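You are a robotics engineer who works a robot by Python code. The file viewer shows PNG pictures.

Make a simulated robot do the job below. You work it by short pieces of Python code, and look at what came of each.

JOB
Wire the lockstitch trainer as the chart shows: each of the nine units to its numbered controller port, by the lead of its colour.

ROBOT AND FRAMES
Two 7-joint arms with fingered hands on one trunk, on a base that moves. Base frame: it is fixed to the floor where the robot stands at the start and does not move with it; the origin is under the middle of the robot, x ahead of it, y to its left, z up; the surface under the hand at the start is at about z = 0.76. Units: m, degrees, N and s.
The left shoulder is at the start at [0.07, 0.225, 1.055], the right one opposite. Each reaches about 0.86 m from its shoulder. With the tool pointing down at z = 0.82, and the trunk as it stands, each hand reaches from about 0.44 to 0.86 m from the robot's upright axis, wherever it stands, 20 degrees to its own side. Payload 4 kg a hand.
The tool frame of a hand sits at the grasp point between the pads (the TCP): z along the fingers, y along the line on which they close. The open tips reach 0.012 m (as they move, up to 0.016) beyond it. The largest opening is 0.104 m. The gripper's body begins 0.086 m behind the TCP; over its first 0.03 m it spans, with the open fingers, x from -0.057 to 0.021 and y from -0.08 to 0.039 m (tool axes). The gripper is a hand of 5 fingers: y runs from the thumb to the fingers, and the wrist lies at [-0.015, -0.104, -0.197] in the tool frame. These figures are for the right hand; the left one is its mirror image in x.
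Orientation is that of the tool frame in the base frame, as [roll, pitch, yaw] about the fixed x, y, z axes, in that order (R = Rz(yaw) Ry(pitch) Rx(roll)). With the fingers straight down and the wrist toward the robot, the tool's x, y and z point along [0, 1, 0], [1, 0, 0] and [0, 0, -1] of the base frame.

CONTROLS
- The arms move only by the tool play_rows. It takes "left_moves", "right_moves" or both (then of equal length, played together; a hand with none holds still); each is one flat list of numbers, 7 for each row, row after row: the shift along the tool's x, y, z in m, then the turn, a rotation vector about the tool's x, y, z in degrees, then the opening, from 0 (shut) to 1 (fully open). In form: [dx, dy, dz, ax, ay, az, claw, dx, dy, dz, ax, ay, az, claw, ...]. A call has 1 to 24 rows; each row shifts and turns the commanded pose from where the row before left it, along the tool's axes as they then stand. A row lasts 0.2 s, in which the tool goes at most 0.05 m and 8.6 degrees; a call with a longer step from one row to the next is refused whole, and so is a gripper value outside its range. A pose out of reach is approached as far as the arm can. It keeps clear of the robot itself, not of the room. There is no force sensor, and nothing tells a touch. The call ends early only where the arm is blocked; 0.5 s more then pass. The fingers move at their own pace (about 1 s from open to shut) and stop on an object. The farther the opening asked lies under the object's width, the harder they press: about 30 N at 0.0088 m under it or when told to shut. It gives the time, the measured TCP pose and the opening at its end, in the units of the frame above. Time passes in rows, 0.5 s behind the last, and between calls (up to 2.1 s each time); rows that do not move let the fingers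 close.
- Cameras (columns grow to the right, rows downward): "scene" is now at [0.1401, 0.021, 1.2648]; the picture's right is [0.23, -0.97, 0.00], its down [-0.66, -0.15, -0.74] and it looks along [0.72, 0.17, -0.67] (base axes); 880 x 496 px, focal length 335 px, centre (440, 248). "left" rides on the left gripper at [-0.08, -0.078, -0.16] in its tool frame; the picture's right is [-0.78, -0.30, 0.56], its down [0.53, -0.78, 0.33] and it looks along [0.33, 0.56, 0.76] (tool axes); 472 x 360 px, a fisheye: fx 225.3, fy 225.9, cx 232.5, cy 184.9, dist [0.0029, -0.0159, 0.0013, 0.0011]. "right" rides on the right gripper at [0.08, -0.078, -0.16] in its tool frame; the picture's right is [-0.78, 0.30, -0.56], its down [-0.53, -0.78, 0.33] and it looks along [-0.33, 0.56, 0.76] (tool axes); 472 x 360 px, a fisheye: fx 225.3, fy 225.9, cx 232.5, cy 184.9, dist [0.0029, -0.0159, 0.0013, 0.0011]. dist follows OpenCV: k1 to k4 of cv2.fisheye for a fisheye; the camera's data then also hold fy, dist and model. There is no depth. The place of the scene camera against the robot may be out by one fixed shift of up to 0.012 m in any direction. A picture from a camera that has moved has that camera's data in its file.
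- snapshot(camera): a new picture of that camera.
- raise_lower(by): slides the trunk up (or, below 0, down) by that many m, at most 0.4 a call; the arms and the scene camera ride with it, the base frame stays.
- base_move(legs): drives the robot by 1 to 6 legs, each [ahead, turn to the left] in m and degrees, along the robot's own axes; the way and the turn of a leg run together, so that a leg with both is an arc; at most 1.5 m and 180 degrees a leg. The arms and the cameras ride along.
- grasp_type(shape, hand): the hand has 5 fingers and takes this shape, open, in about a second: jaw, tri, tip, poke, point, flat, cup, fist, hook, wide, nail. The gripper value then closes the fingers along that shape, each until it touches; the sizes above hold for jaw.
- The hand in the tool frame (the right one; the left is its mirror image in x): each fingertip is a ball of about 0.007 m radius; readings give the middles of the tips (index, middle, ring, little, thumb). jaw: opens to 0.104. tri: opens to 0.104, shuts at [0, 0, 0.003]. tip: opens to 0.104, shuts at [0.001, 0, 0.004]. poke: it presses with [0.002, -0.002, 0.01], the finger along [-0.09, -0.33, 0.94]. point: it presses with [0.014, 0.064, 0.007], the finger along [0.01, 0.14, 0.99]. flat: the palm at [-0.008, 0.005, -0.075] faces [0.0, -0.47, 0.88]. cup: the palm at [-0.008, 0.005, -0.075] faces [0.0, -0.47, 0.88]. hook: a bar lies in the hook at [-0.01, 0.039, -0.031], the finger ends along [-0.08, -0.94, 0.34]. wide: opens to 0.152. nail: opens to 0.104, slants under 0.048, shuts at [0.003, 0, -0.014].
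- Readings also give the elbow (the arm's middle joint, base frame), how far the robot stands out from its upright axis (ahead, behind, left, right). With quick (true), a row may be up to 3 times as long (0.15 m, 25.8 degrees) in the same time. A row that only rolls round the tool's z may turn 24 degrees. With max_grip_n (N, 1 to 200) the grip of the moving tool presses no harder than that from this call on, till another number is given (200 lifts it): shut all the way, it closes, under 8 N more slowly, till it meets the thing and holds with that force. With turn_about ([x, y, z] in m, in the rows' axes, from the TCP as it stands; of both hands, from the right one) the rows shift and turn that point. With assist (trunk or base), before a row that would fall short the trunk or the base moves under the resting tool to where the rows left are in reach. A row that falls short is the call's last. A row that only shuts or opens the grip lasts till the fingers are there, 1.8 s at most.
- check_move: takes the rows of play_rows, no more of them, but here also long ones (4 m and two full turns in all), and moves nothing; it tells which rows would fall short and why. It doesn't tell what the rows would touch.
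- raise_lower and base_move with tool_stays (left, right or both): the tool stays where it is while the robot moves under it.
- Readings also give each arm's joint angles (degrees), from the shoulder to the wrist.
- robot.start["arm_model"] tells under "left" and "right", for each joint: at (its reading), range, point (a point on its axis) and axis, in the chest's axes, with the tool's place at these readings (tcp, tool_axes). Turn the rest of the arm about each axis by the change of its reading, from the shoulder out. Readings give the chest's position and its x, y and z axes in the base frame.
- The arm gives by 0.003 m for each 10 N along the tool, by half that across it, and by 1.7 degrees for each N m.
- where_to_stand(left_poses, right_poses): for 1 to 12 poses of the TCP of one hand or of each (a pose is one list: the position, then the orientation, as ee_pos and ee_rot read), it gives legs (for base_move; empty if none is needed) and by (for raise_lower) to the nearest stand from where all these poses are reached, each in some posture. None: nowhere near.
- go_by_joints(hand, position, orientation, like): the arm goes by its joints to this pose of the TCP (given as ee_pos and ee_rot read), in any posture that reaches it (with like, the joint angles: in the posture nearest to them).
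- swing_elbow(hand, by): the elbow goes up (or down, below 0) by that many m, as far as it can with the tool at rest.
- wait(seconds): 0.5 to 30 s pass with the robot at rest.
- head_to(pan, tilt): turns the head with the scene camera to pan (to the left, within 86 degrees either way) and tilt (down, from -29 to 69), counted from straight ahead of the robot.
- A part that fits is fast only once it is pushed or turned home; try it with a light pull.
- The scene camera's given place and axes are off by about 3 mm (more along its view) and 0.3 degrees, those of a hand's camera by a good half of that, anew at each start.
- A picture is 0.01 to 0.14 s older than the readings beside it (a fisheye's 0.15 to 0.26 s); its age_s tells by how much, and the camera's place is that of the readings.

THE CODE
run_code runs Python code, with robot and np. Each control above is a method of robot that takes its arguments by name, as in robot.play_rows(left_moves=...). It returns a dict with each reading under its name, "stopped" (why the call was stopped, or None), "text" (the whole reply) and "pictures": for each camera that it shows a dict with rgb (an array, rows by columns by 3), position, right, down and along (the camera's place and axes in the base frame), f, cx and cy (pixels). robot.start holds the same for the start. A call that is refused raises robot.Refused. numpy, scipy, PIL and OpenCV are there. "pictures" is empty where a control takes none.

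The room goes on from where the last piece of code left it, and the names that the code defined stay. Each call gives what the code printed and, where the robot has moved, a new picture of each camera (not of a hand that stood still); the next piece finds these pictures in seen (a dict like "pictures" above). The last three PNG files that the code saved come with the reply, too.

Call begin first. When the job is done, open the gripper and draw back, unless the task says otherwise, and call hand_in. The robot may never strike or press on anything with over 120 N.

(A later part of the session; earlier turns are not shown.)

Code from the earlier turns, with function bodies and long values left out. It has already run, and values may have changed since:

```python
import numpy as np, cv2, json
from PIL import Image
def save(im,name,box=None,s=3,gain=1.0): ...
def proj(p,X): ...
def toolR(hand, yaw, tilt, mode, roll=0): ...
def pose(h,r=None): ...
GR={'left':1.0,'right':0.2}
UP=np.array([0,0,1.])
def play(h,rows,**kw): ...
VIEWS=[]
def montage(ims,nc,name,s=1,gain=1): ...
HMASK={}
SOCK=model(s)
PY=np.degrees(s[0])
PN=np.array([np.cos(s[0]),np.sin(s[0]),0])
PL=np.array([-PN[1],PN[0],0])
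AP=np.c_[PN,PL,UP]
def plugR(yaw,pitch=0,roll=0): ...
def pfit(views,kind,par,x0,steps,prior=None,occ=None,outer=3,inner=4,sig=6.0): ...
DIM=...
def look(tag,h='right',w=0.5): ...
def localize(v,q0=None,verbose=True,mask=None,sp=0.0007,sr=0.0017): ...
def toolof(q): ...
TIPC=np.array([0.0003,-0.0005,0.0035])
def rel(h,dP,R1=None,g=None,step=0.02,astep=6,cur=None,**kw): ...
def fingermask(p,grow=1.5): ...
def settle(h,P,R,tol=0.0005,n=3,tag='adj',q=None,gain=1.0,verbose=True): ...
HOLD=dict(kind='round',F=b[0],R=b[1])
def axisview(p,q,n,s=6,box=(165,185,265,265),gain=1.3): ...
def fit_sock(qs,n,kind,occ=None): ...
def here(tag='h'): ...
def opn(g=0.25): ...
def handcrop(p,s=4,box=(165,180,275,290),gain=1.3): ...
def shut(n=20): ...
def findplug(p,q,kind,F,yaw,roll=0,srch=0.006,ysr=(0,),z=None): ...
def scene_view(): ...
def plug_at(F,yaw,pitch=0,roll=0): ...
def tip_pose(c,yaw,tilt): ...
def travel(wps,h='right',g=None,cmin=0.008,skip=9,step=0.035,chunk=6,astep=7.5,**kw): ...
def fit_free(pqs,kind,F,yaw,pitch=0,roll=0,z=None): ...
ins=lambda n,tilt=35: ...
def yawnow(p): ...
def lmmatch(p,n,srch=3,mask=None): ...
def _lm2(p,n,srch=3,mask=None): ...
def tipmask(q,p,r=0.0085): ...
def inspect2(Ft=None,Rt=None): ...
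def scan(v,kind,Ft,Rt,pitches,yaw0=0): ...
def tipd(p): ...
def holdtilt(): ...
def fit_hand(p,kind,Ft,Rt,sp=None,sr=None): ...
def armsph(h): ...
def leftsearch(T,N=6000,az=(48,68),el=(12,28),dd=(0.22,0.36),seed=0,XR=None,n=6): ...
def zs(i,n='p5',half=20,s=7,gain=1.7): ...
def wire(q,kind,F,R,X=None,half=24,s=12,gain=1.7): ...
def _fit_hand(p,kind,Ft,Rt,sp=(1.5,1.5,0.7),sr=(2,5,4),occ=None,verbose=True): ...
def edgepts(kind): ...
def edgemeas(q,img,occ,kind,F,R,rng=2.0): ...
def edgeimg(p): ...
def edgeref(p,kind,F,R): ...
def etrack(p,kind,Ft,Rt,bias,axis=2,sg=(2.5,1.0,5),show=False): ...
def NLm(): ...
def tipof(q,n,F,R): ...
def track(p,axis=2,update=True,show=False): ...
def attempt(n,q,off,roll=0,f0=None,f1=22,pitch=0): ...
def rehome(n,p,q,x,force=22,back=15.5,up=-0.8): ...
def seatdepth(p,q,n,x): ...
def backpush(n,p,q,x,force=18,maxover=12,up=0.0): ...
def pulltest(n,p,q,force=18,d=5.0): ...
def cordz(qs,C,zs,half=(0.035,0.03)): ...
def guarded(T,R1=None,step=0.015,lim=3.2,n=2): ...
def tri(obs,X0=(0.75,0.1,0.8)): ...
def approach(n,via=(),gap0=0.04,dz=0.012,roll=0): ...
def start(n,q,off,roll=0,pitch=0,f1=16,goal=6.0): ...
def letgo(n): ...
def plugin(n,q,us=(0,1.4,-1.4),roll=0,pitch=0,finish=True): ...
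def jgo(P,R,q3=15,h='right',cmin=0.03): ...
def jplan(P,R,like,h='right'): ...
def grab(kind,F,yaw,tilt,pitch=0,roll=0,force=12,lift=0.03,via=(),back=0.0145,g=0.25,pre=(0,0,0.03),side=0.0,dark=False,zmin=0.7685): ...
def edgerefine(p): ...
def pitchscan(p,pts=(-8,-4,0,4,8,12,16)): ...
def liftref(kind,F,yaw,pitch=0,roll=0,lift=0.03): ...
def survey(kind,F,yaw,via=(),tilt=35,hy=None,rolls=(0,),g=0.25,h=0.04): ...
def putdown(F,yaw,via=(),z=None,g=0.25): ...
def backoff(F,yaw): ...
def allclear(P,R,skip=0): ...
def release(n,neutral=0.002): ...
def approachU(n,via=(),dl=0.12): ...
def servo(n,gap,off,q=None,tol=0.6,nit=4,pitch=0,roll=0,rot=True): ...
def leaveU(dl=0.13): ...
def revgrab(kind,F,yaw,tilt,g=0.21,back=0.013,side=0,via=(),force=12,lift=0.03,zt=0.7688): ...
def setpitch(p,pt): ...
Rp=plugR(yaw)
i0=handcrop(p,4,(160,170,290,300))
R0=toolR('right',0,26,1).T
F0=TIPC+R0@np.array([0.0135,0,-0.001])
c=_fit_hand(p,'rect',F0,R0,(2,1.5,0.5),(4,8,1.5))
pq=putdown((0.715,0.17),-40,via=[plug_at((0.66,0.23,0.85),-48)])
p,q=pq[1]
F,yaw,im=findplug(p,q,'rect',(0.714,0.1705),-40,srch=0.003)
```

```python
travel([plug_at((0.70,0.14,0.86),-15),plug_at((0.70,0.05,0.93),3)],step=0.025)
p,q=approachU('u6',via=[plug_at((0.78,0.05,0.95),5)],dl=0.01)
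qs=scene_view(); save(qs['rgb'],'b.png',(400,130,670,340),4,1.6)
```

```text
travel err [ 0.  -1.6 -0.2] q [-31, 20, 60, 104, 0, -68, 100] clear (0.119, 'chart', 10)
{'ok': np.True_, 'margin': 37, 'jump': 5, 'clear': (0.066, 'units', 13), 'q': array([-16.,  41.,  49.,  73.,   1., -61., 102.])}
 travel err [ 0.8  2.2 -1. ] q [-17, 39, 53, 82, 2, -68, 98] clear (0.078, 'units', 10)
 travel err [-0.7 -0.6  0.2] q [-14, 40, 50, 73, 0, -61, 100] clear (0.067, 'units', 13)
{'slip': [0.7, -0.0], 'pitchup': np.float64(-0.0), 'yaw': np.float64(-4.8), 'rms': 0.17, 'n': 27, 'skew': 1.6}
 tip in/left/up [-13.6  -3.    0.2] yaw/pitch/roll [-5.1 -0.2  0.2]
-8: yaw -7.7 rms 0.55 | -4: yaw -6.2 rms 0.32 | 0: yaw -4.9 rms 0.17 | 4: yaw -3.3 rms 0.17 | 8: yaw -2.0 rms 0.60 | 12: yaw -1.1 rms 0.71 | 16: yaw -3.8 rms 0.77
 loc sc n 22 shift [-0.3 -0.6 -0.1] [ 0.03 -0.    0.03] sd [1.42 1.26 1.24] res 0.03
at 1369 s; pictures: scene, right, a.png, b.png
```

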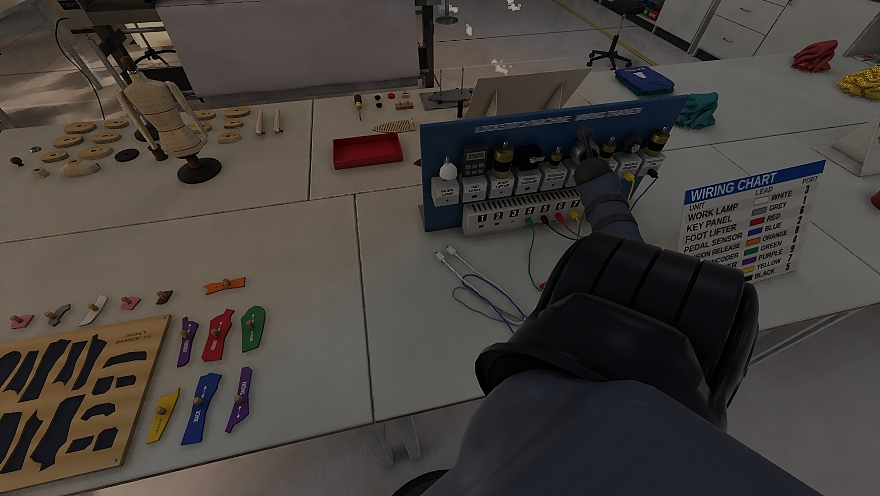

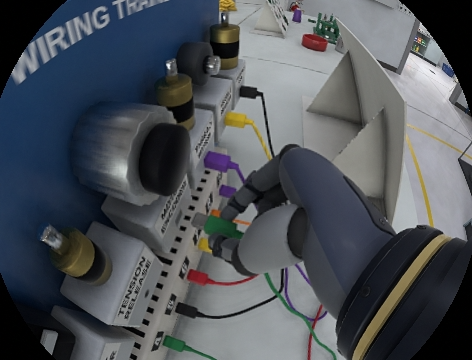

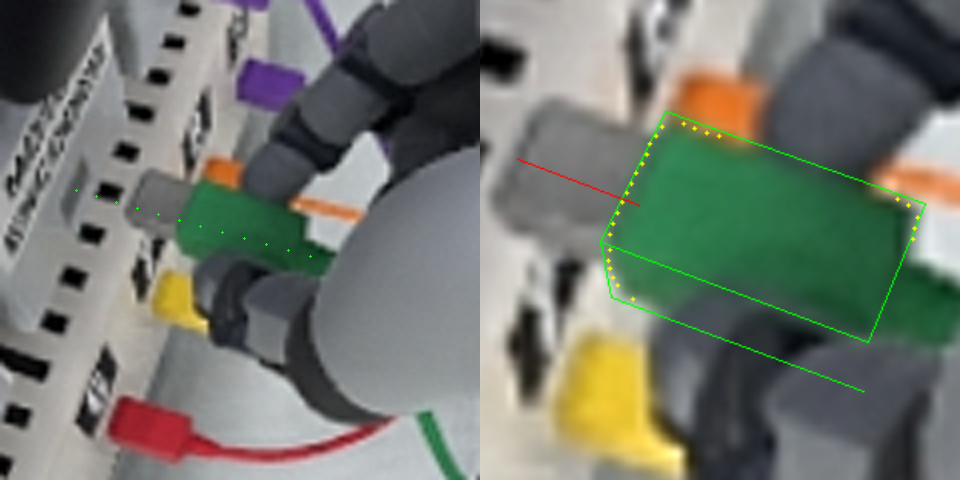

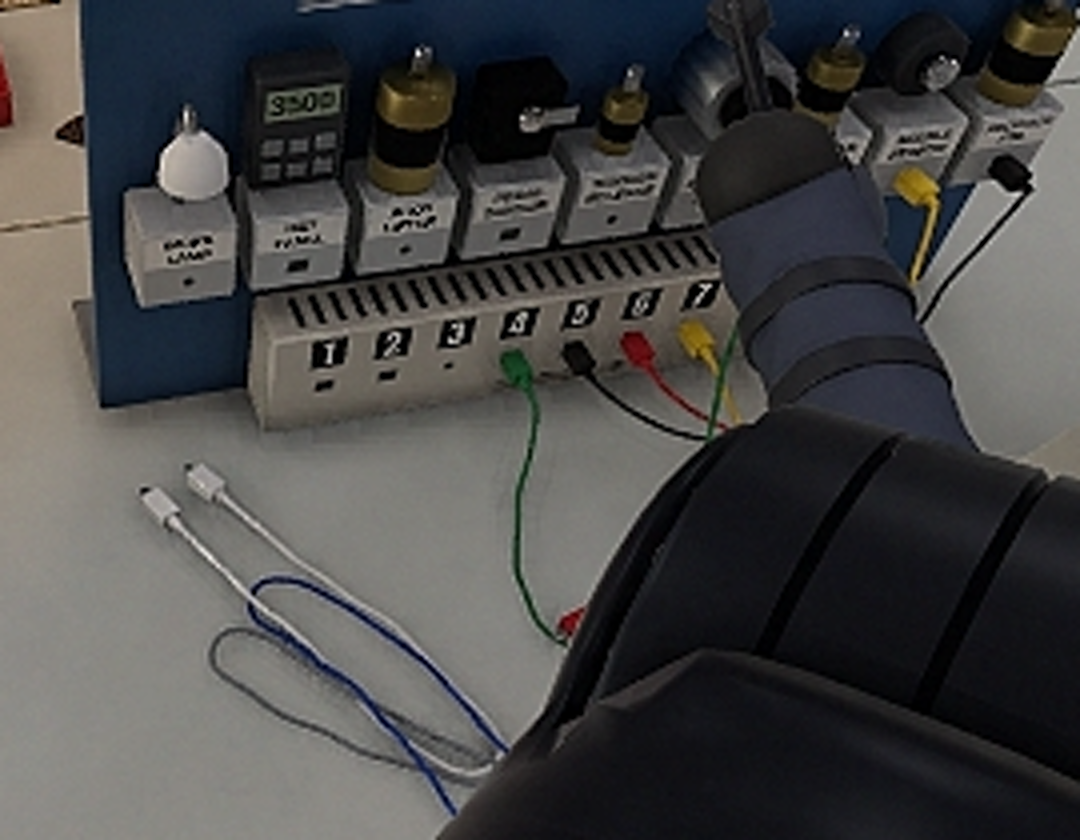

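```python
p,q=here('pre'); setpitch(p,2)
r_=plugin('u6',q,us=((-0.1,0),(-0.7,-1.5),(0.5,1.5)))
```

```text
pitch 2 yaw -2.4 tilt 32.0
try (-0.1, 0)
  servo tip [-5.   0.2 -0.9] ang 0.6 lm 10 {'slip': [0.5, -0.1], 'pitchup': 2.0, 'yaw': -2.2, 'rms': 0.72, 'n': 28.0, 'skew': 0.4} (0.058, 'units', 10)
  servo tip [-2.5 -0.2 -0.4] ang 0.7 lm 10 {'slip': [0.4, -0.2], 'pitchup': 2.0, 'yaw': -2.1, 'rms': 0.62, 'n': 28.0, 'skew': 0.4} (0.054, 'units', 10)
  in -0:-1.1/-1.7(2.9,0.3)y4 2:1.0/0.9(1.3,-0.2)y2 4:2.8/2.4(0.7,0.6)y2 6:4.1/3.4(0.5,0.0)y1 9:4.8/3.8(0.1,-0.2)y-0 11:7.6/6.4(0.3,0.6)y2 {'slip': [-0.7, -0.7], 'pitchup': np.float64(2.0), 'yaw': np.float64(1.5), 'rms': 0.19, 'n': 29, 'skew': 0.9}
 free in socket [-5.9  0.1  0.   0.4]
 shut w 0.0 tips [0.0011 0.0073 0.0055] [-0.0008 -0.0057  0.0029]
  cmd -36.9 hand [-38.7  -2.   -0.4] plug [-6.4 -0.3  0.   2.3] tips [ 1.9 13.   2.6]
  cmd -34.7 hand [-38.2  -2.2  -0.1] plug [-6.4 -0.2  0.   2.9] tips [ 1.9 13.   2.6]
  cmd -32.5 hand [-37.6  -2.2   0. ] plug [-6.1 -0.4  0.   2.5] tips [ 2.9 13.7  2.2]
  cmd -30.3 hand [-36.3  -2.3   0.3] plug [-5.3 -0.5  0.   2.9] tips [ 4.5 14.9  2.7]
  cmd -28.1 hand [-35.9  -2.1   0.1] plug [-5.2 -0.4  0.   2.5] tips [ 4.3 16.6  2.2]
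  cmd -25.9 hand [-35.1  -2.2   0.1] plug [-5.2 -0.2  0.   3.6] tips [ 4.3 16.6  2.2]
  cmd -23.7 hand [-34.5  -2.5   0.3] plug [-5.  -0.4  0.   4.3] tips [ 4.7 15.5  2.3]
  cmd -21.5 hand [-34.2  -2.5   0.4] plug [-5.1 -0.4  0.   4.4] tips [ 4.6 15.4  1.4]
 seated u6 body front in/left/up [-3.2  0.5  0.4] ang [ 0.8 -4.  -0.7] rms 2.68
RESULT u6 CHECK
at 1394 s; pictures: scene, right, c.png, b.png, a.png
```

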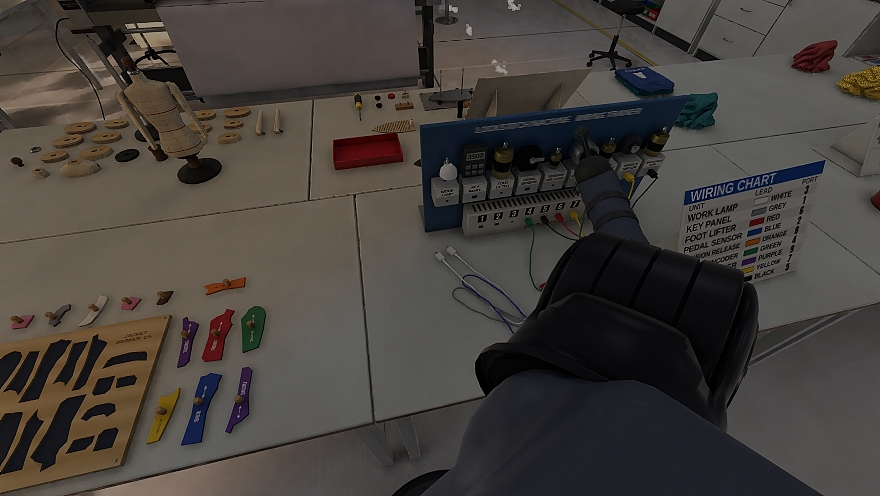

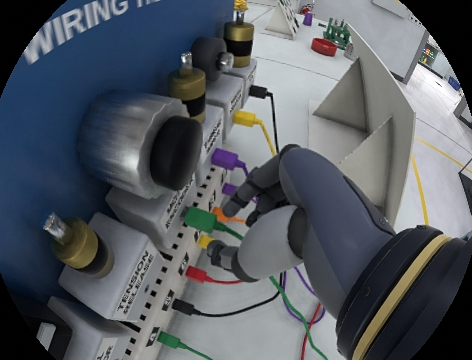

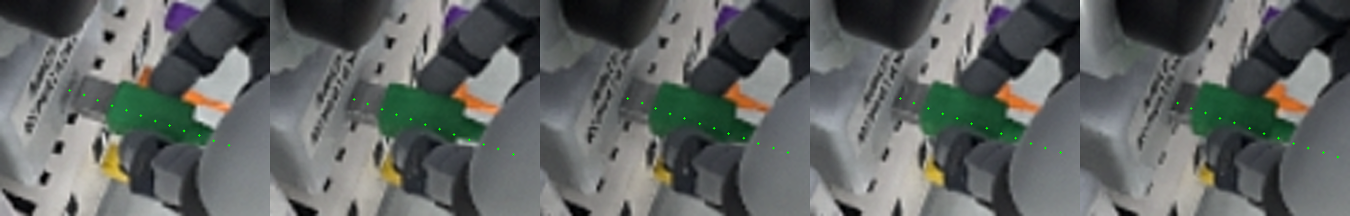

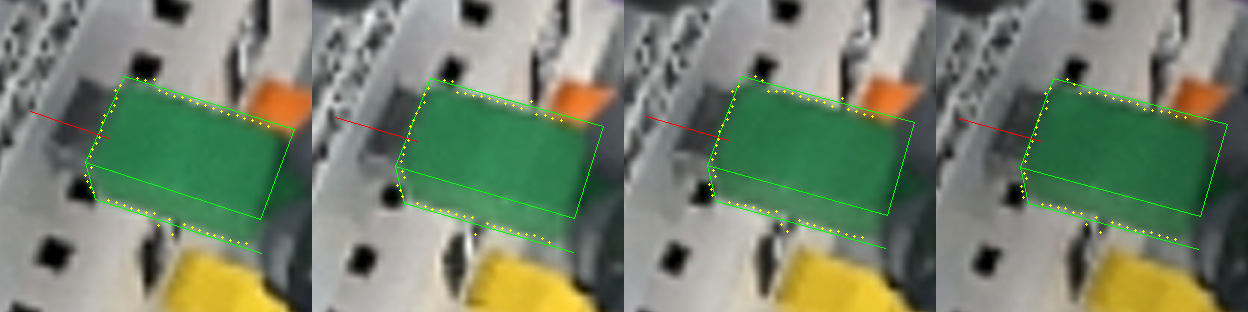

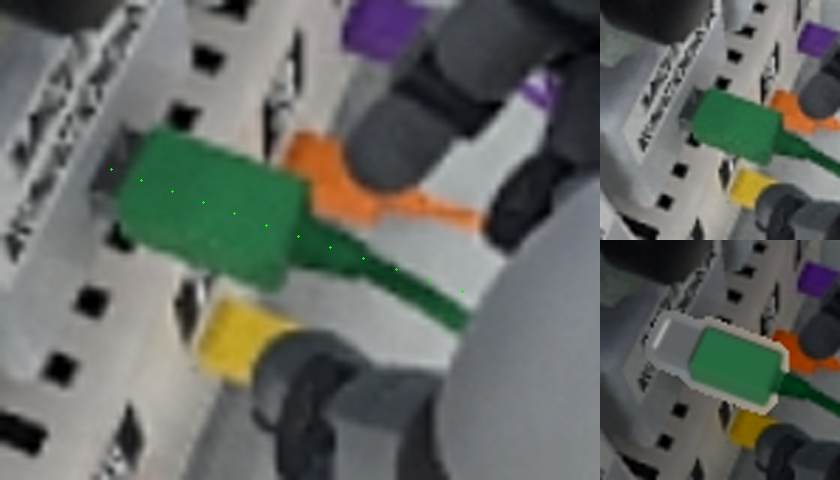

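```python
def backpush(n,p,q,x,force=18,maxover=11,up=0.0,left=0.2):
    P,R=toolof(q); c=SOCK[n]+AP@np.array([x[0]-26-8,left,up])/1000
    q=settle('right',c-R@TIPC,R,q=q,tol=0.0008,n=3,verbose=False,gain=0.9)
    shut(force); p,q=here('closed'); hp=lambda q:(toolof(q)[0]+toolof(q)[1]@TIPC-SOCK[n])@AP*1000
    h=hp(q); o=np.array([left,up],float); c=h[0]; x,im=seatdepth(p,q,n,x); ims=[im]; last=x[0]
    for k in range(11):
        if abs(x[3])>1.2: o[0]=np.clip(o[0]+0.15*x[3],-2.5,2.5)
        cor=np.clip((o-h[1:])*0.7,-1.0,1.0); rel('right',AP@np.r_[2.2,cor]/1000,step=0.0015); c+=2.2
        p=look('m','right',0); q=localize(p,verbose=False,mask=fingermask(p).astype(np.uint8)); h=hp(q); x,im=seatdepth(p,q,n,x); ims.append(im); t=np.array(p['tips'])*1000
        print('  cmd %.1f hand'%c,np.round(h,1),'plug',np.round(x[:4],1),'tips',np.round(t[0]-t[4],1))
        if c-h[0]>maxover or (x[0]>-0.9 and x[0]-last<0.3 and c-h[0]>5) or h[0]-x[0]>-21: break
        last=x[0]
    rel('right',-PN*(c-h[0]+3)/1000,step=0.003); opn(0.22); p,q=here('re'); x,_=seatdepth(p,q,n,x); x2,im=fit_sock([q],n,HOLD['kind'],[fingermask(p)]); print(' edge depth',np.round(x[:4],1))
    montage(ims[:1]+ims[1:][-3:],4,'b.png'); Image.fromarray(np.hstack([axisview(p,q,n,6),im[0]])).save('a.png'); return p,q,x
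p,q,x=r_; x,_=seatdepth(p,q,'u6',np.array([-4.5,0,0,0,0,0.])); print(x)
p,q,x=backpush('u6',p,q,x)
```

```text
[-4.6327  0.3471  0.     -0.597   0.      0.    ]
 shut w 0.0 tips [0.0012 0.0048 0.0043] [ 0.0015 -0.0079  0.0031]
  cmd -36.6 hand [-38.5  -0.6  -0.1] plug [-4.9  0.7  0.  -1.8] tips [ 2.6 13.6  1.7]
  cmd -34.4 hand [-38.2  -0.6  -0.3] plug [-4.9  0.6  0.  -2.7] tips [ 2.6 13.6  1.7]
  cmd -32.2 hand [-37.2  -1.    0.2] plug [-4.8  0.4  0.  -2.4] tips [ 3.  13.7  2.4]
  cmd -30.0 hand [-35.7  -1.4   1.3] plug [-4.9  0.5  0.  -2.5] tips [ 3.9 14.7  1.4]
  cmd -27.8 hand [-35.5  -1.8   1.6] plug [-4.9  0.5  0.  -2.4] tips [ 3.9 14.7  1.4]
  cmd -25.6 hand [-35.2  -1.8   1.1] plug [-4.8  0.6  0.  -2.5] tips [ 3.7 13.7  1.8]
  cmd -23.4 hand [-34.9  -2.3   1. ] plug [-4.9  0.3  0.  -2.9] tips [ 3.7 13.7  1.8]
 seated u6 body front in/left/up [-3.   0.5  0.4] ang [ 0.9 -6.1  4. ] rms 2.75
 edge depth [-4.8  0.2  0.  -1.8]
at 1407 s; pictures: scene, right, b.png, a.png
```

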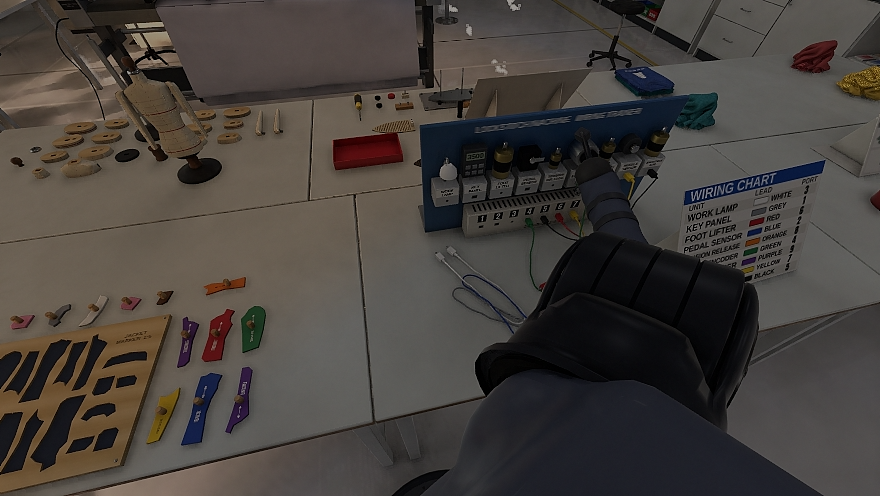

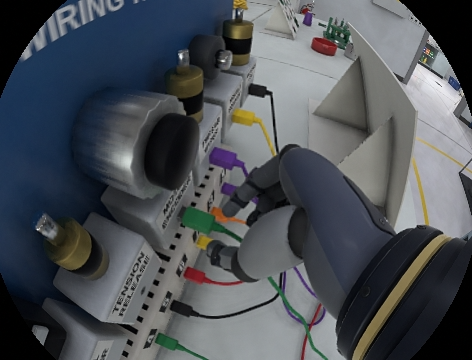

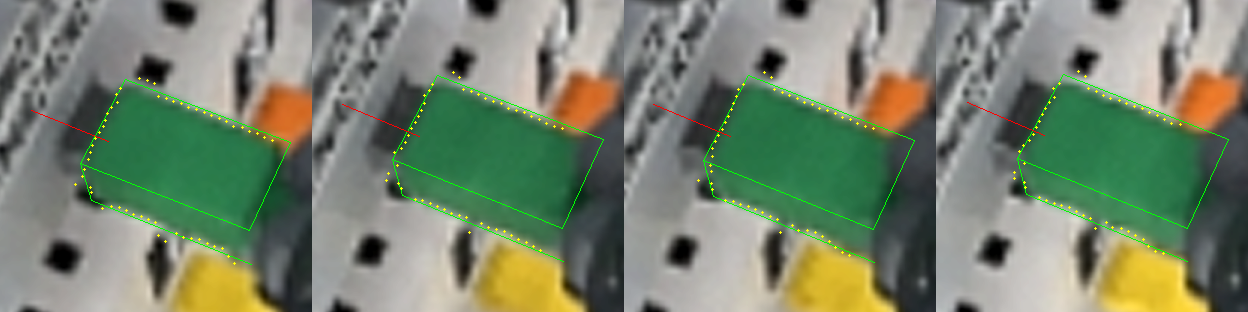

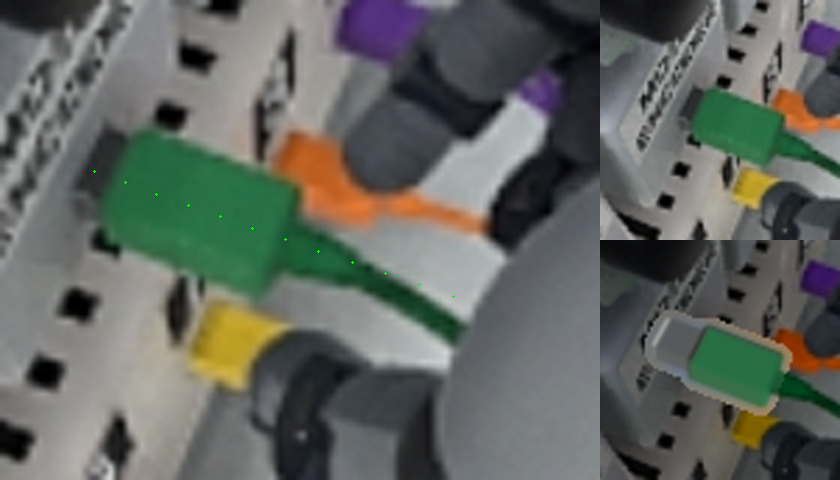

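```python
def wigglepush(n,p,q,x,force=14,over=7.5,left=-0.5,up=0.0,rmax=2.4):
    P,R=toolof(q); c=SOCK[n]+AP@np.array([x[0]-26-8,left,up])/1000
    q=settle('right',c-R@TIPC,R,q=q,tol=0.0008,n=3,verbose=False,gain=0.9)
    shut(force); p,q=here('closed'); hp=lambda q:(toolof(q)[0]+toolof(q)[1]@TIPC-SOCK[n])@AP*1000
    h=hp(q); cmd=h.copy(); x,im=seatdepth(p,q,n,x); ims=[im]
    def path(pts):
        nonlocal cmd,h,x,p,q
        R0=pose('right')[1]; rows=[]
        for a in pts: rows.append(list(R0.T@AP@(np.array(a)-cmd)/1000)+[0,0,0,GR['right']]); cmd=np.array(a,float)
        play('right',rows); p=look('m','right',0); q=localize(p,verbose=False,mask=fingermask(p).astype(np.uint8)); h=hp(q); x,im=seatdepth(p,q,n,x); ims.append(im)
        print('  cmd',np.round(cmd,1),'hand',np.round(h,1),'plug',np.round(x[:4],1))
    ctr=lambda:np.array([x[0]-31+over,left,up-0.25*over])
    path(np.linspace(cmd,ctr(),9)[1:])
    for r0,r1 in ((0.3,1.0),(1.0,1.7),(1.7,rmax)):
        if x[0]>-0.9: break
        c0=ctr(); a=np.arange(1,13)*np.pi/6; rr=np.linspace(r0,r1,12)
        path([c0+[0,r*np.cos(t),r*np.sin(t)] for r,t in zip(rr,a)])
    if x[0]>-2.5:
        c0=np.array([-31+over-1,left,up-0.25*over]); path(list(np.linspace(cmd,c0,4)[1:])+[c0+[0,0.8*np.cos(t),0.8*np.sin(t)] for t in np.arange(6)*np.pi/3])
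    path(np.linspace(cmd,[h[0]-3,left,up],5)[1:]); opn(0.22); p,q=here('re'); x,_=seatdepth(p,q,n,x); x2,im=fit_sock([q],n,HOLD['kind'],[fingermask(p)]); print(' edge depth',np.round(x[:4],1))
    montage(ims[:1]+ims[1:-1][-3:],4,'b.png'); Image.fromarray(np.hstack([axisview(p,q,n,6),im[0]])).save('a.png'); return p,q,x
p,q,x=wigglepush('u6',p,q,x)
```

```text
shut w 0.0001 tips [ 0.0032 -0.0005  0.0036] [-0.0014 -0.0082  0.003 ]
  cmd [-28.7  -0.5  -1.9] hand [-37.6  -0.9   1.9] plug [-5.3  0.6  0.  -3.4]
  cmd [-28.8   0.5  -1.9] hand [-37.6  -1.2   1.7] plug [-5.2  0.4  0.  -4.1]
  cmd [-28.7   1.2  -1.9] hand [-37.4  -1.2   1.3] plug [-5.1  0.5  0.  -3.4]
  cmd [-28.6   1.9  -1.9] hand [-37.4  -1.    1.6] plug [-5.4  0.5  0.  -2.9]
  cmd [-40.4  -0.5   0. ] hand [-38.4  -0.1   2. ] plug [-5.2  0.5  0.  -3.2]
 seated u6 body front in/left/up [-3.3  0.6  0.5] ang [ 1.  -6.8 -1. ] rms 2.71
 edge depth [-5.2  0.3  0.  -2.5]
at 1425 s; pictures: scene, b.png, a.png
```

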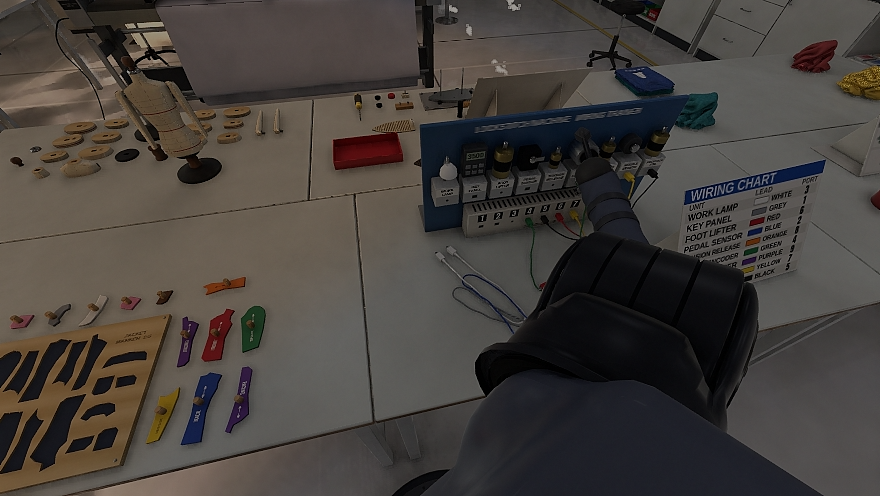

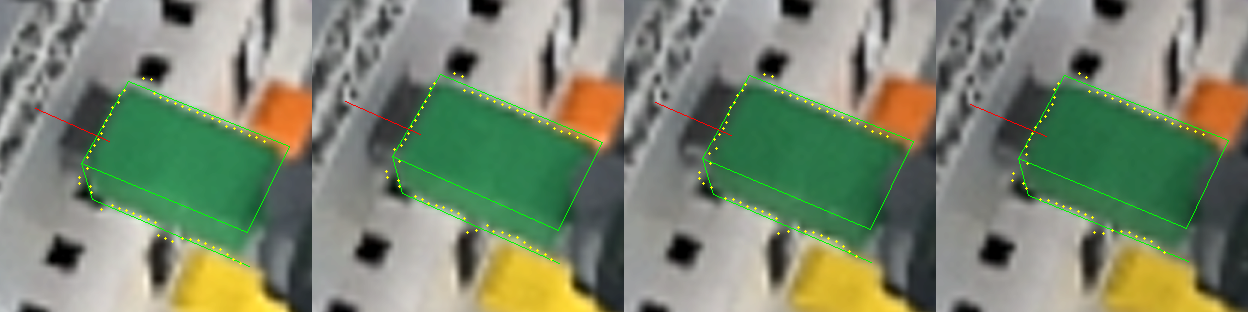

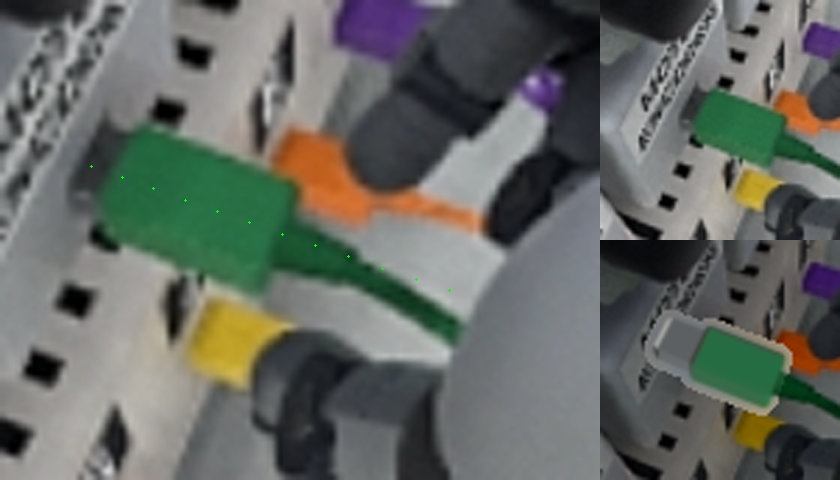

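```python
pa,qa=p,q
rel('right',-PN*0.012+UP*0.02,step=0.01)
S=SOCK['u6']; travel([tip_pose(S-PN*0.07+PL*0.03+UP*0.02,PY,35),tip_pose(S-PN*0.07+PL*0.09-UP*0.04,-10,45)],step=0.025); pb,qb=here('look')
travel([tip_pose(S-PN*0.075+PL*0.14-UP*0.075,-15,50)],step=0.025); pc,qc=here('look')
def fit_sock2(pqs,n,kind,x0,sg=(4,2,2,8,8,8)):
    par=lambda x,i:(DIM[kind],SOCK[n]+AP@x[:3]/1000,plugR(PY+x[3],x[4],x[5]))
    x,sd,rms,Ss=pfit([q for p,q in pqs],kind,par,np.array(x0,float),[.2,.2,.2,.6,.6,1],occ=[fingermask(p) for p,q in pqs],prior=lambda x:(x-x0)/np.array(sg),outer=4)
    print(' pose',n,np.round(x,1),'sd',np.round(sd,1),'rms',rms); return x
x=fit_sock2([(pa,qa),(pb,qb),(pc,qc)],'u6','rect',[-4.8,0,0,0,0,0])
montage([wire(qq,'rect',S+AP@x[:3]/1000,plugR(PY+x[3],x[4],x[5]),X=S-PN*0.017,half=28,s=8,gain=1.5) for qq in (qa,qb,qc)],3,'a.png')
```

```text
travel err [ 0.1 -1.   1.4] q [-8, 22, 44, 85, -27, -66, 124] clear (0.085, 'units', 13)
 travel err [ 1.6  1.6 -3.2] q [-3, 16, 38, 80, -42, -65, 140] clear (0.088, 'table', 9)
 pose u6 [-4.5 -0.5 -1.3 -3.  -0.4 -2.3] sd [0.1 0.1 0.1 0.4 0.4 0.5] rms 2.5
at 1431 s; pictures: scene, right, a.png
```

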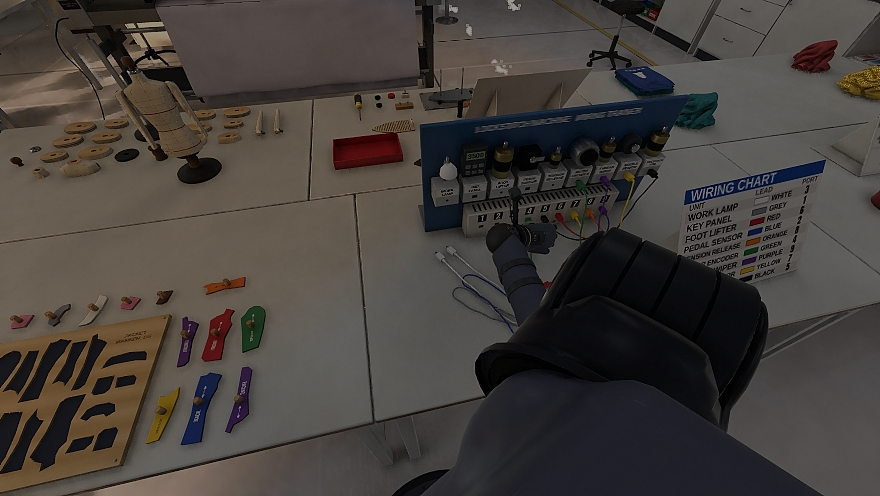

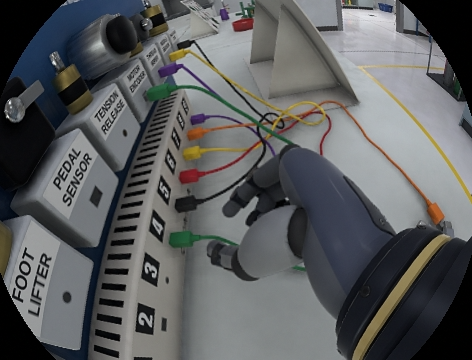

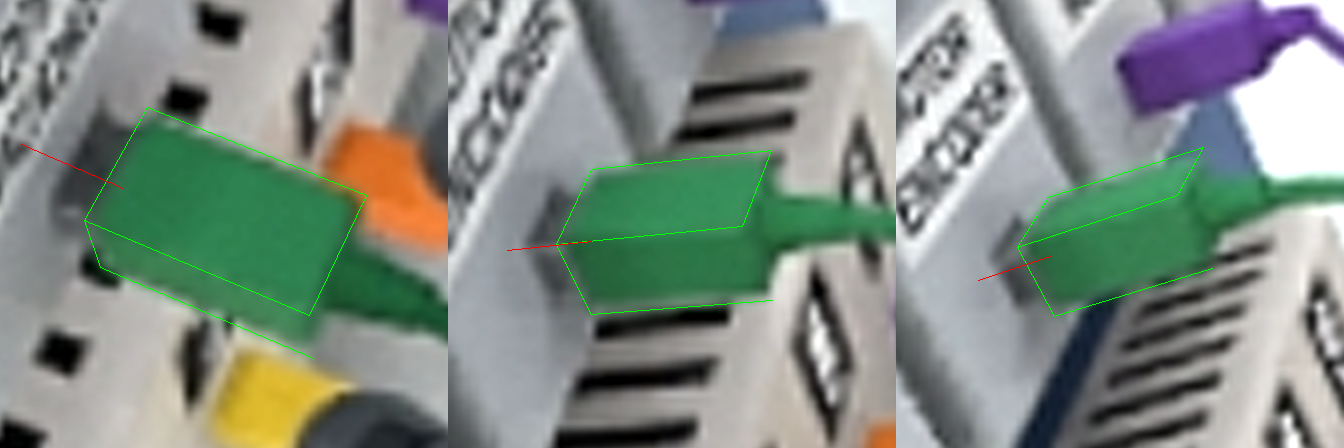

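```python
for n,k in (('u7','round'),('u8','rect'),('p4','rect'),('p5','round'),('p6','round'),('p7','rect')):
    fit_sock2([(pa,qa),(pb,qb),(pc,qc)] if n[0]=='u' else [(pb,qb),(pc,qc)],n,k,[0,0,0,0,0,0])
print(qa['n'],qb['n'],qc['n'])
```

```text
pose u7 [ 0.7 -0.2 -0.1 -2.1  0.1  1.3] sd [0.1 0.2 0.2 0.4 0.4 0.9] rms 2.2
 pose u8 [ 0.6 -1.1 -0.3  1.2  1.4  2.5] sd [0.1 0.2 0.1 0.5 0.3 0.7] rms 2.69
 pose p4 [ 0.3 -0.  -0.4 -0.7  1.5  6.6] sd [0.2 0.2 0.4 0.3 0.6 1. ] rms 2.33
 pose p5 [-0.4  0.5  1.   3.5 -1.   6.6] sd [0.2 0.2 0.3 0.5 0.8 1.5] rms 1.7
 pose p6 [ 0.1 -0.5 -0.4 -0.2 -0.9  8.2] sd [0.2 0.2 0.3 0.5 0.6 1.3] rms 1.69
 pose p7 [ 0.5 -1.2 -0.6 -1.  -0.2  1.1] sd [0.2 0.3 0.3 0.7 0.7 1.2] rms 2.04
10 15 20
at 1431 s; pictures: none, as the robot has not moved
```

```python
travel([tip_pose(S-PN*0.085+PL*0.10-UP*0.03,-8,42),tip_pose(S-PN*0.07+PL*0.03+UP*0.025,PY,33),tip_pose(S-PN*0.042+UP*0.025,PY,31),tip_pose(S-PN*0.040+UP*0.008,PY,31)],step=0.025,g=0.22)
p,q=here(); x=np.array([-4.6,0,-1.0,-2,0,0.])
p,q,x=backpush('u6',p,q,x,force=14,maxover=13,up=-2.0,left=0.0)
```

```text
travel err [ 0.3 -2.2  0.9] q [-14, 42, 51, 72, 2, -64, 95] clear (0.064, 'units', 10)
 shut w 0.0 tips [0.0015 0.006  0.0046] [ 0.0004 -0.0083  0.0034]
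  cmd -37.5 hand [-39.4   0.1  -1.9] plug [-5.   0.1 -1.  -3.1] tips [ 1.1 14.3  1.2]
  cmd -35.3 hand [-38.9   0.   -1.7] plug [-4.9  0.3 -1.  -2.7] tips [ 2.6 14.7  1. ]
  cmd -33.1 hand [-37.9  -0.9  -2.1] plug [-5.1 -0.  -1.  -2.3] tips [ 2.6 14.7  1. ]
  cmd -30.9 hand [-36.7  -2.   -1.7] plug [-5.  -0.3 -1.  -1.3] tips [ 4.6 14.5  1.5]
  cmd -28.7 hand [-36.1  -2.2  -1.9] plug [-5.  -0.3 -1.  -0.8] tips [ 4.6 14.5  1.5]
  cmd -26.5 hand [-35.1  -2.6  -1.9] plug [-4.9 -0.5 -1.  -0.6] tips [ 4.5 15.5  2.4]
  cmd -24.3 hand [-35.   -2.7  -1.9] plug [-5.1 -0.3 -1.   0.2] tips [ 4.5 15.5  2.4]
  cmd -22.1 hand [-34.3  -3.1  -1.9] plug [-4.8 -0.5 -1.   1. ] tips [ 6.2 15.4  2.6]
  cmd -19.9 hand [-33.8  -3.5  -2. ] plug [-4.9 -0.6 -1.   1.5] tips [ 6.2 15.4  2.6]
 seated u6 body front in/left/up [-3.6  0.2 -0. ] ang [ 2.1 -3.4  0.2] rms 2.81
 edge depth [-4.6 -0.3 -1.   1.2]
at 1449 s; pictures: scene, right, b.png, a.png
```

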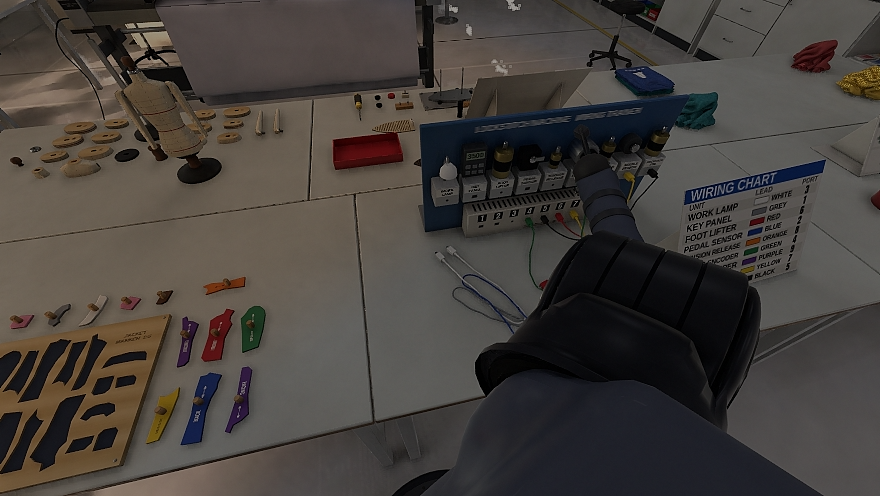

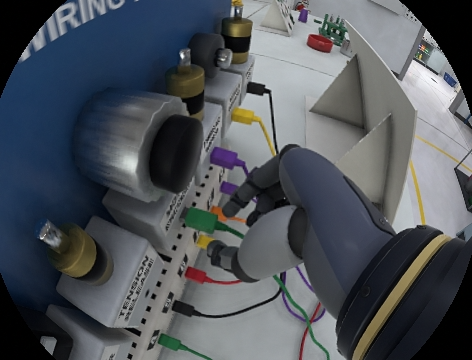

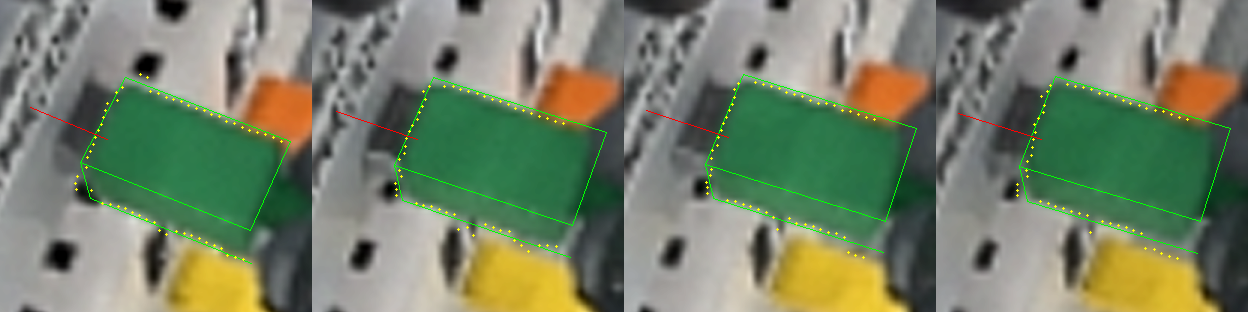

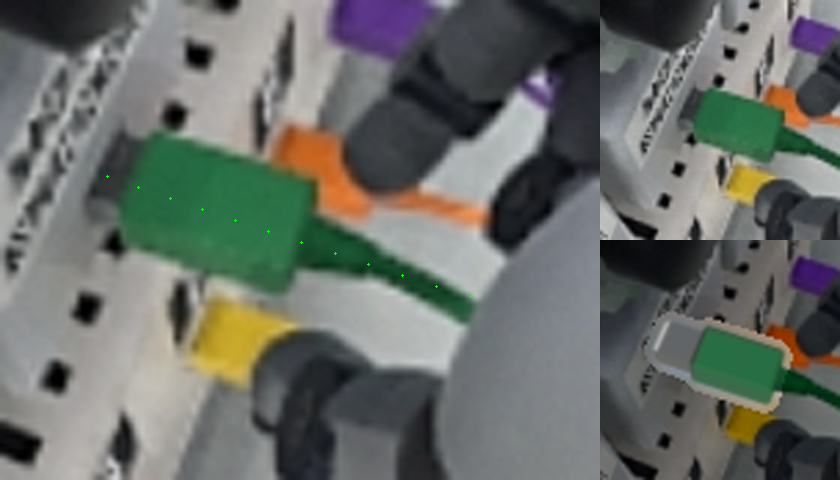

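```python
L=[i for i,v in enumerate(VIEWS) if v.get('tag')=='lift']; print(L,len(VIEWS))
def nosecrop(i,g=1.0):
    v=VIEWS[i]; im=cv2.resize(v['rgb'][200:250,180:250],None,fx=6,fy=6,interpolation=cv2.INTER_LANCZOS4).astype(float)
    im=np.clip((im-np.percentile(im,2))*255/(np.percentile(im,99.5)-np.percentile(im,2)),0,255).astype(np.uint8); cv2.putText(im,str(i),(3,14),0,0.5,(255,0,0),1); return im
montage([nosecrop(i) for i in L],4,'a.png',0.85)
```

```text
[31, 66, 104, 149, 211, 247, 350, 381, 421, 428, 463, 471, 511, 520, 562, 569] 630
at 1449 s; pictures: a.png
```

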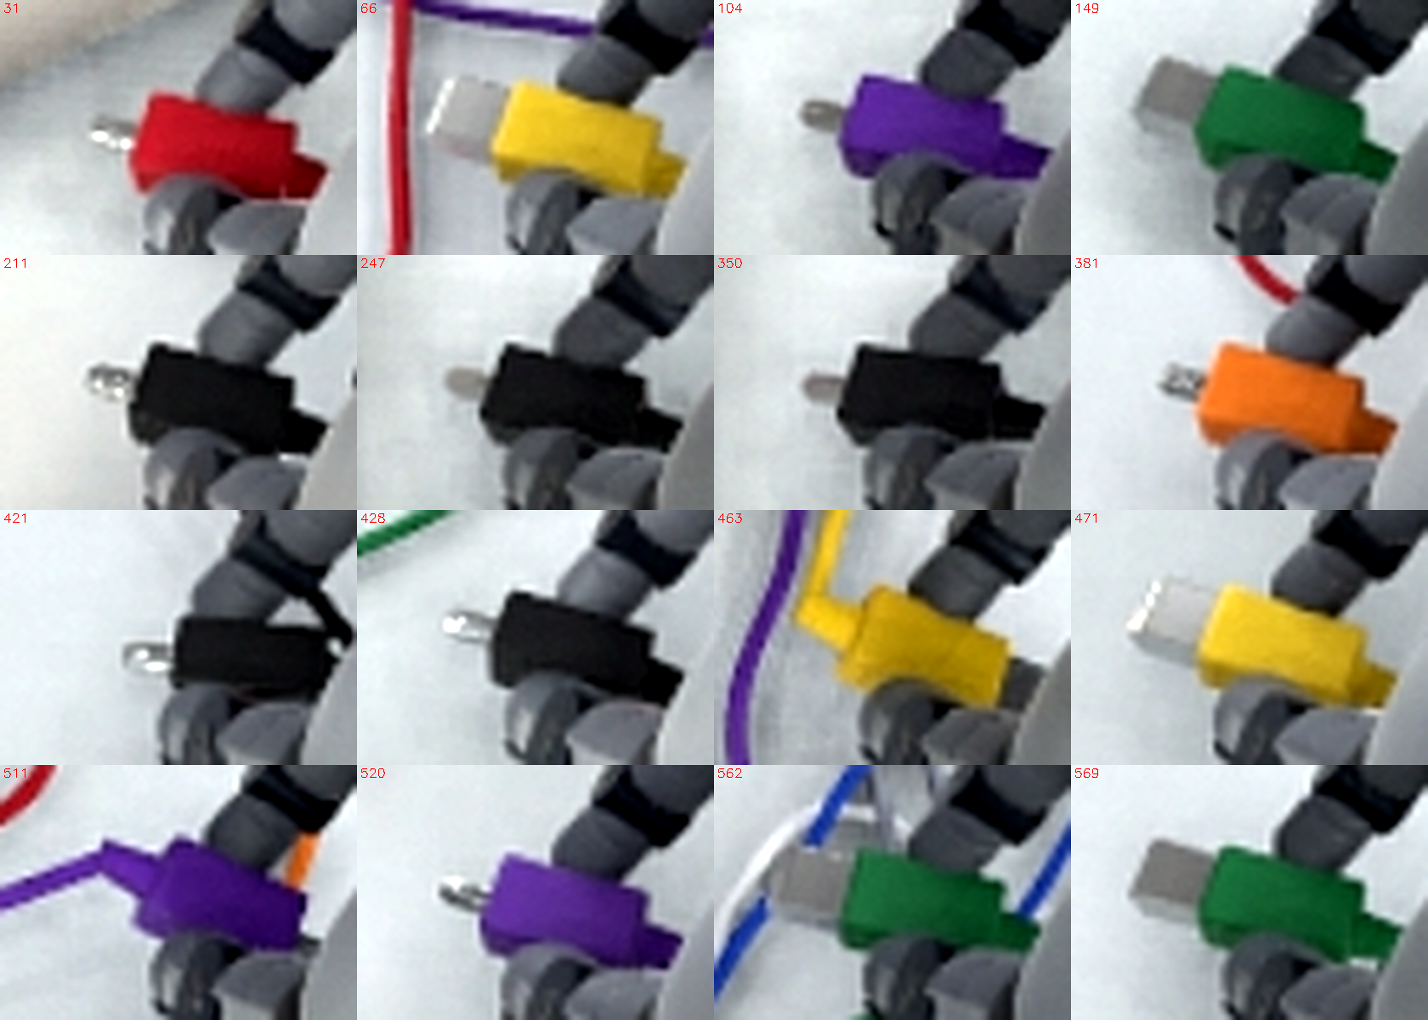

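```python
def front(q,n,half=0.014,res=0.0001):
    ys=np.arange(half,-half,-res); G=SOCK[n]+ys[None,:,None]*PL+ys[:,None,None]*UP; uv=proj(q,G).astype(np.float32)
    im=cv2.remap(q['rgb'],uv[...,0],uv[...,1],cv2.INTER_LANCZOS4).astype(float); im=np.clip(im*220/np.percentile(im,90),0,255).astype(np.uint8)
    c=len(ys)//2; im[c,::4]=[0,255,0]; im[::4,c]=[0,255,0]; return im
def bestviews(n,k=2,upto=None):
    o=[]
    for i,v in enumerate(VIEWS[:upto]):
        if v['cam']!='right' or 'loc' not in v: continue
        q_=v['loc']; D=SOCK[n]-q_['position']; d=np.linalg.norm(D); u=proj(q_,SOCK[n])
        if not(15<u[0]<455 and 12<u[1]<345) or HMASK['right'][int(u[1]),int(u[0])] or np.hypot(u[0]-232,u[1]-185)>215: continue
        o.append((-(D@PN)/d**3,i))
    return [i for _,i in sorted(o)[:k]]
ims=[]
for n,up in (('u6',569),('u8',470),('u4',None),('u2',None),('p2',None),('p1',None)):
    b=bestviews(n,3,up); print(n,b); ims+=[front(VIEWS[i]['loc'],n) for i in b]
montage(ims,6,'a.png',0.82)
```

```text
u6 [411, 410, 396]
u8 [23, 105, 107]
u4 [303, 302, 301]
u2 [31, 142, 139]
p2 [30, 27, 29]
p1 [30, 27, 29]
at 1449 s; pictures: a.png
```

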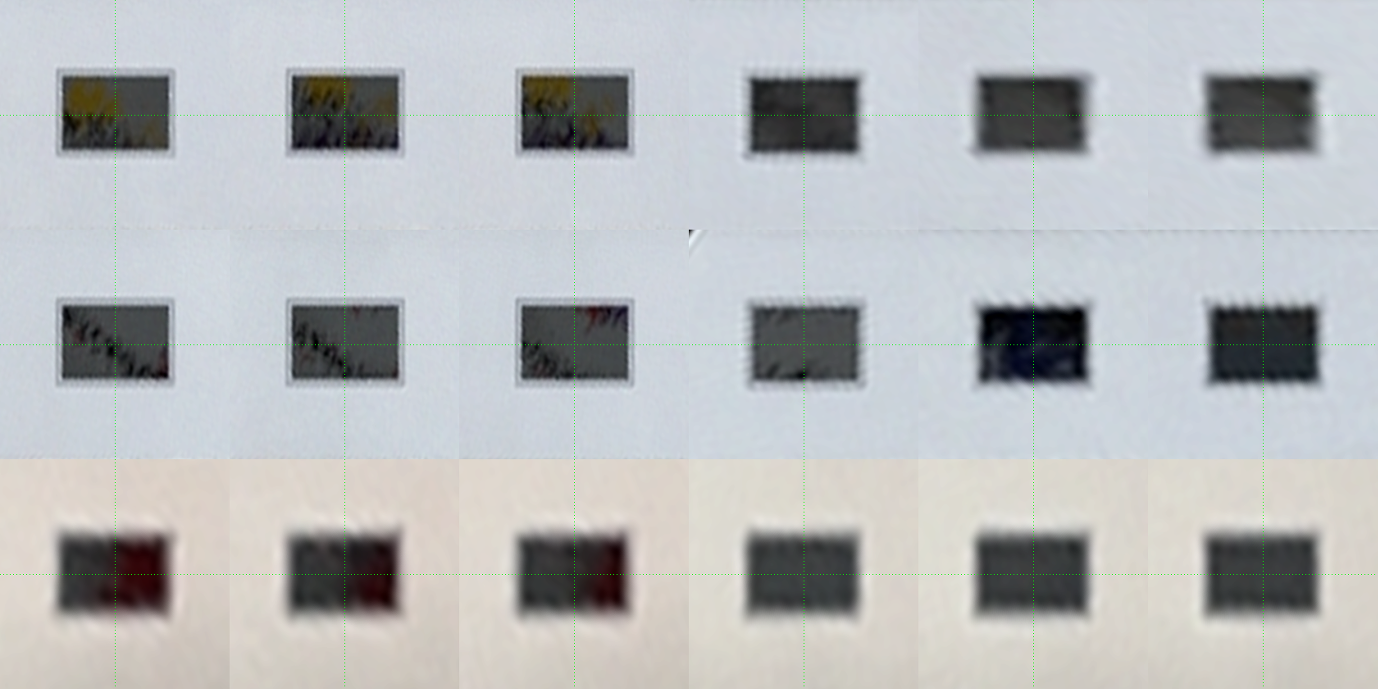

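```python
def repinch(n,q,x,force=20,back=15):
    P,R=toolof(q); c=SOCK[n]+AP@np.array([x[0]-back,x[1]-0.5,x[2]+0.3])/1000; q=settle('right',c-R@TIPC,R,q=q,tol=0.0008,n=3,verbose=False,gain=0.9)
    shut(force); p,q=here('closed'); Pt,Rt=toolof(q); F=SOCK[n]+AP@x[:3]/1000
    HOLD.update(F=Rt.T@(F-Pt),R=Rt.T@plugR(PY+x[3],x[4],x[5])); HOLD.update(Fr=HOLD['F'],Rr=HOLD['R']); F0,R0,inf,_=track(p); t=np.array(p['tips'])
    print(' tips rel. plug',np.round((t[[0,4]]-HOLD['F'])@HOLD['R']*1000,1).tolist(),tipof(q,n,F0,R0),inf); return p,q
def pinchpush(n,q,off,maxover=9.5,ff=-0.25):
    NL=DIM[HOLD['kind']][3]; F0,R0=HOLD['F'],HOLD['R']; e0=e1=tipof(q,n,F0,R0); c=last=e0[0]; log=[]; ims=[]; res='stall'; zc=0
    for k in range(10):
        cor=np.clip((np.array(off)-e0[1:])*0.5,-0.7,0.7); zc+=cor[1]
        rel('right',AP@np.r_[2.2,cor]/1000,step=0.0015); c+=2.2
        p=look('m','right',0); q=localize(p,verbose=False,mask=fingermask(p).astype(np.uint8)); F,R,inf,_=track(p); e0=tipof(q,n,F0,R0); e1=tipof(q,n,F,R)
        ims.append(axisview(p,q,n,3)); log.append('%.0f:%.1f/%.1f(%.1f,%.1f)y%.0f'%(c,e0[0],e1[0],e1[1],e1[2],inf['yaw']))
        if e1[0]>NL-1.2: res='ok'; break
        if c-e0[0]>maxover or e0[0]-e1[0]>4.5: break
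    print(' ',res,' '.join(log)); HOLD['over']=c-e0[0]; montage(ims[-5:],5,'b.png',0.9); return res,p,q
x=np.array([-4.6,-0.3,-1.0,1.0,0,0]); p,q=repinch('u6',q,x,18)
rel('right',-PN*0.005,step=0.002); p,q=here(); F,R,inf,_=track(p); e=tipof(q,'u6',F,R); print(e,inf)
for i in range(2):
    rel('right',AP@np.r_[0,-e[1],0.4-e[2]]/1000); p,q=here(); F,R,inf,_=track(p); e=tipof(q,'u6',F,R); print(e,inf)
rel('right',np.zeros(3),max_grip_n=24)
res,p,q=pinchpush('u6',q,(0,0.4))
```

```text
shut w 0.0103 tips [0.0006 0.0112 0.0039] [-0.0002 -0.0129  0.0014]
 tips rel. plug [[-15.2, -11.9, -0.2], [-17.3, 12.2, 1.5]] [ 8.5814 -0.6787 -1.    ] {'slip': [0.2, 0.1], 'pitchup': np.float64(0.0), 'yaw': np.float64(-1.4), 'rms': 0.22, 'n': 30, 'skew': 2.2}
[ 5.5149 -0.6105 -1.1263] {'slip': [1.2, -0.2], 'pitchup': np.float64(-0.0), 'yaw': np.float64(-1.9), 'rms': 0.43, 'n': 30, 'skew': 1.1}
[ 4.9525 -0.2003 -0.0958] {'slip': [0.9, -0.4], 'pitchup': np.float64(0.0), 'yaw': np.float64(-1.5), 'rms': 0.34, 'n': 29, 'skew': 0.9}
[ 3.4412 -0.0554 -0.1608] {'slip': [0.3, 0.0], 'pitchup': np.float64(0.0), 'yaw': np.float64(-1.4), 'rms': 0.28, 'n': 29, 'skew': 1.8}
  ok 6:3.8/3.4(0.6,0.6)y2 8:5.3/4.6(0.8,0.9)y4 10:7.5/6.9(0.3,0.9)y2 12:8.9/8.2(0.0,0.5)y1 14:9.6/8.6(0.0,-0.2)y1 17:10.3/8.9(0.6,0.2)y2 19:13.9/13.3(0.4,-0.3)y1
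at 1464 s; pictures: scene, right, b.png
```

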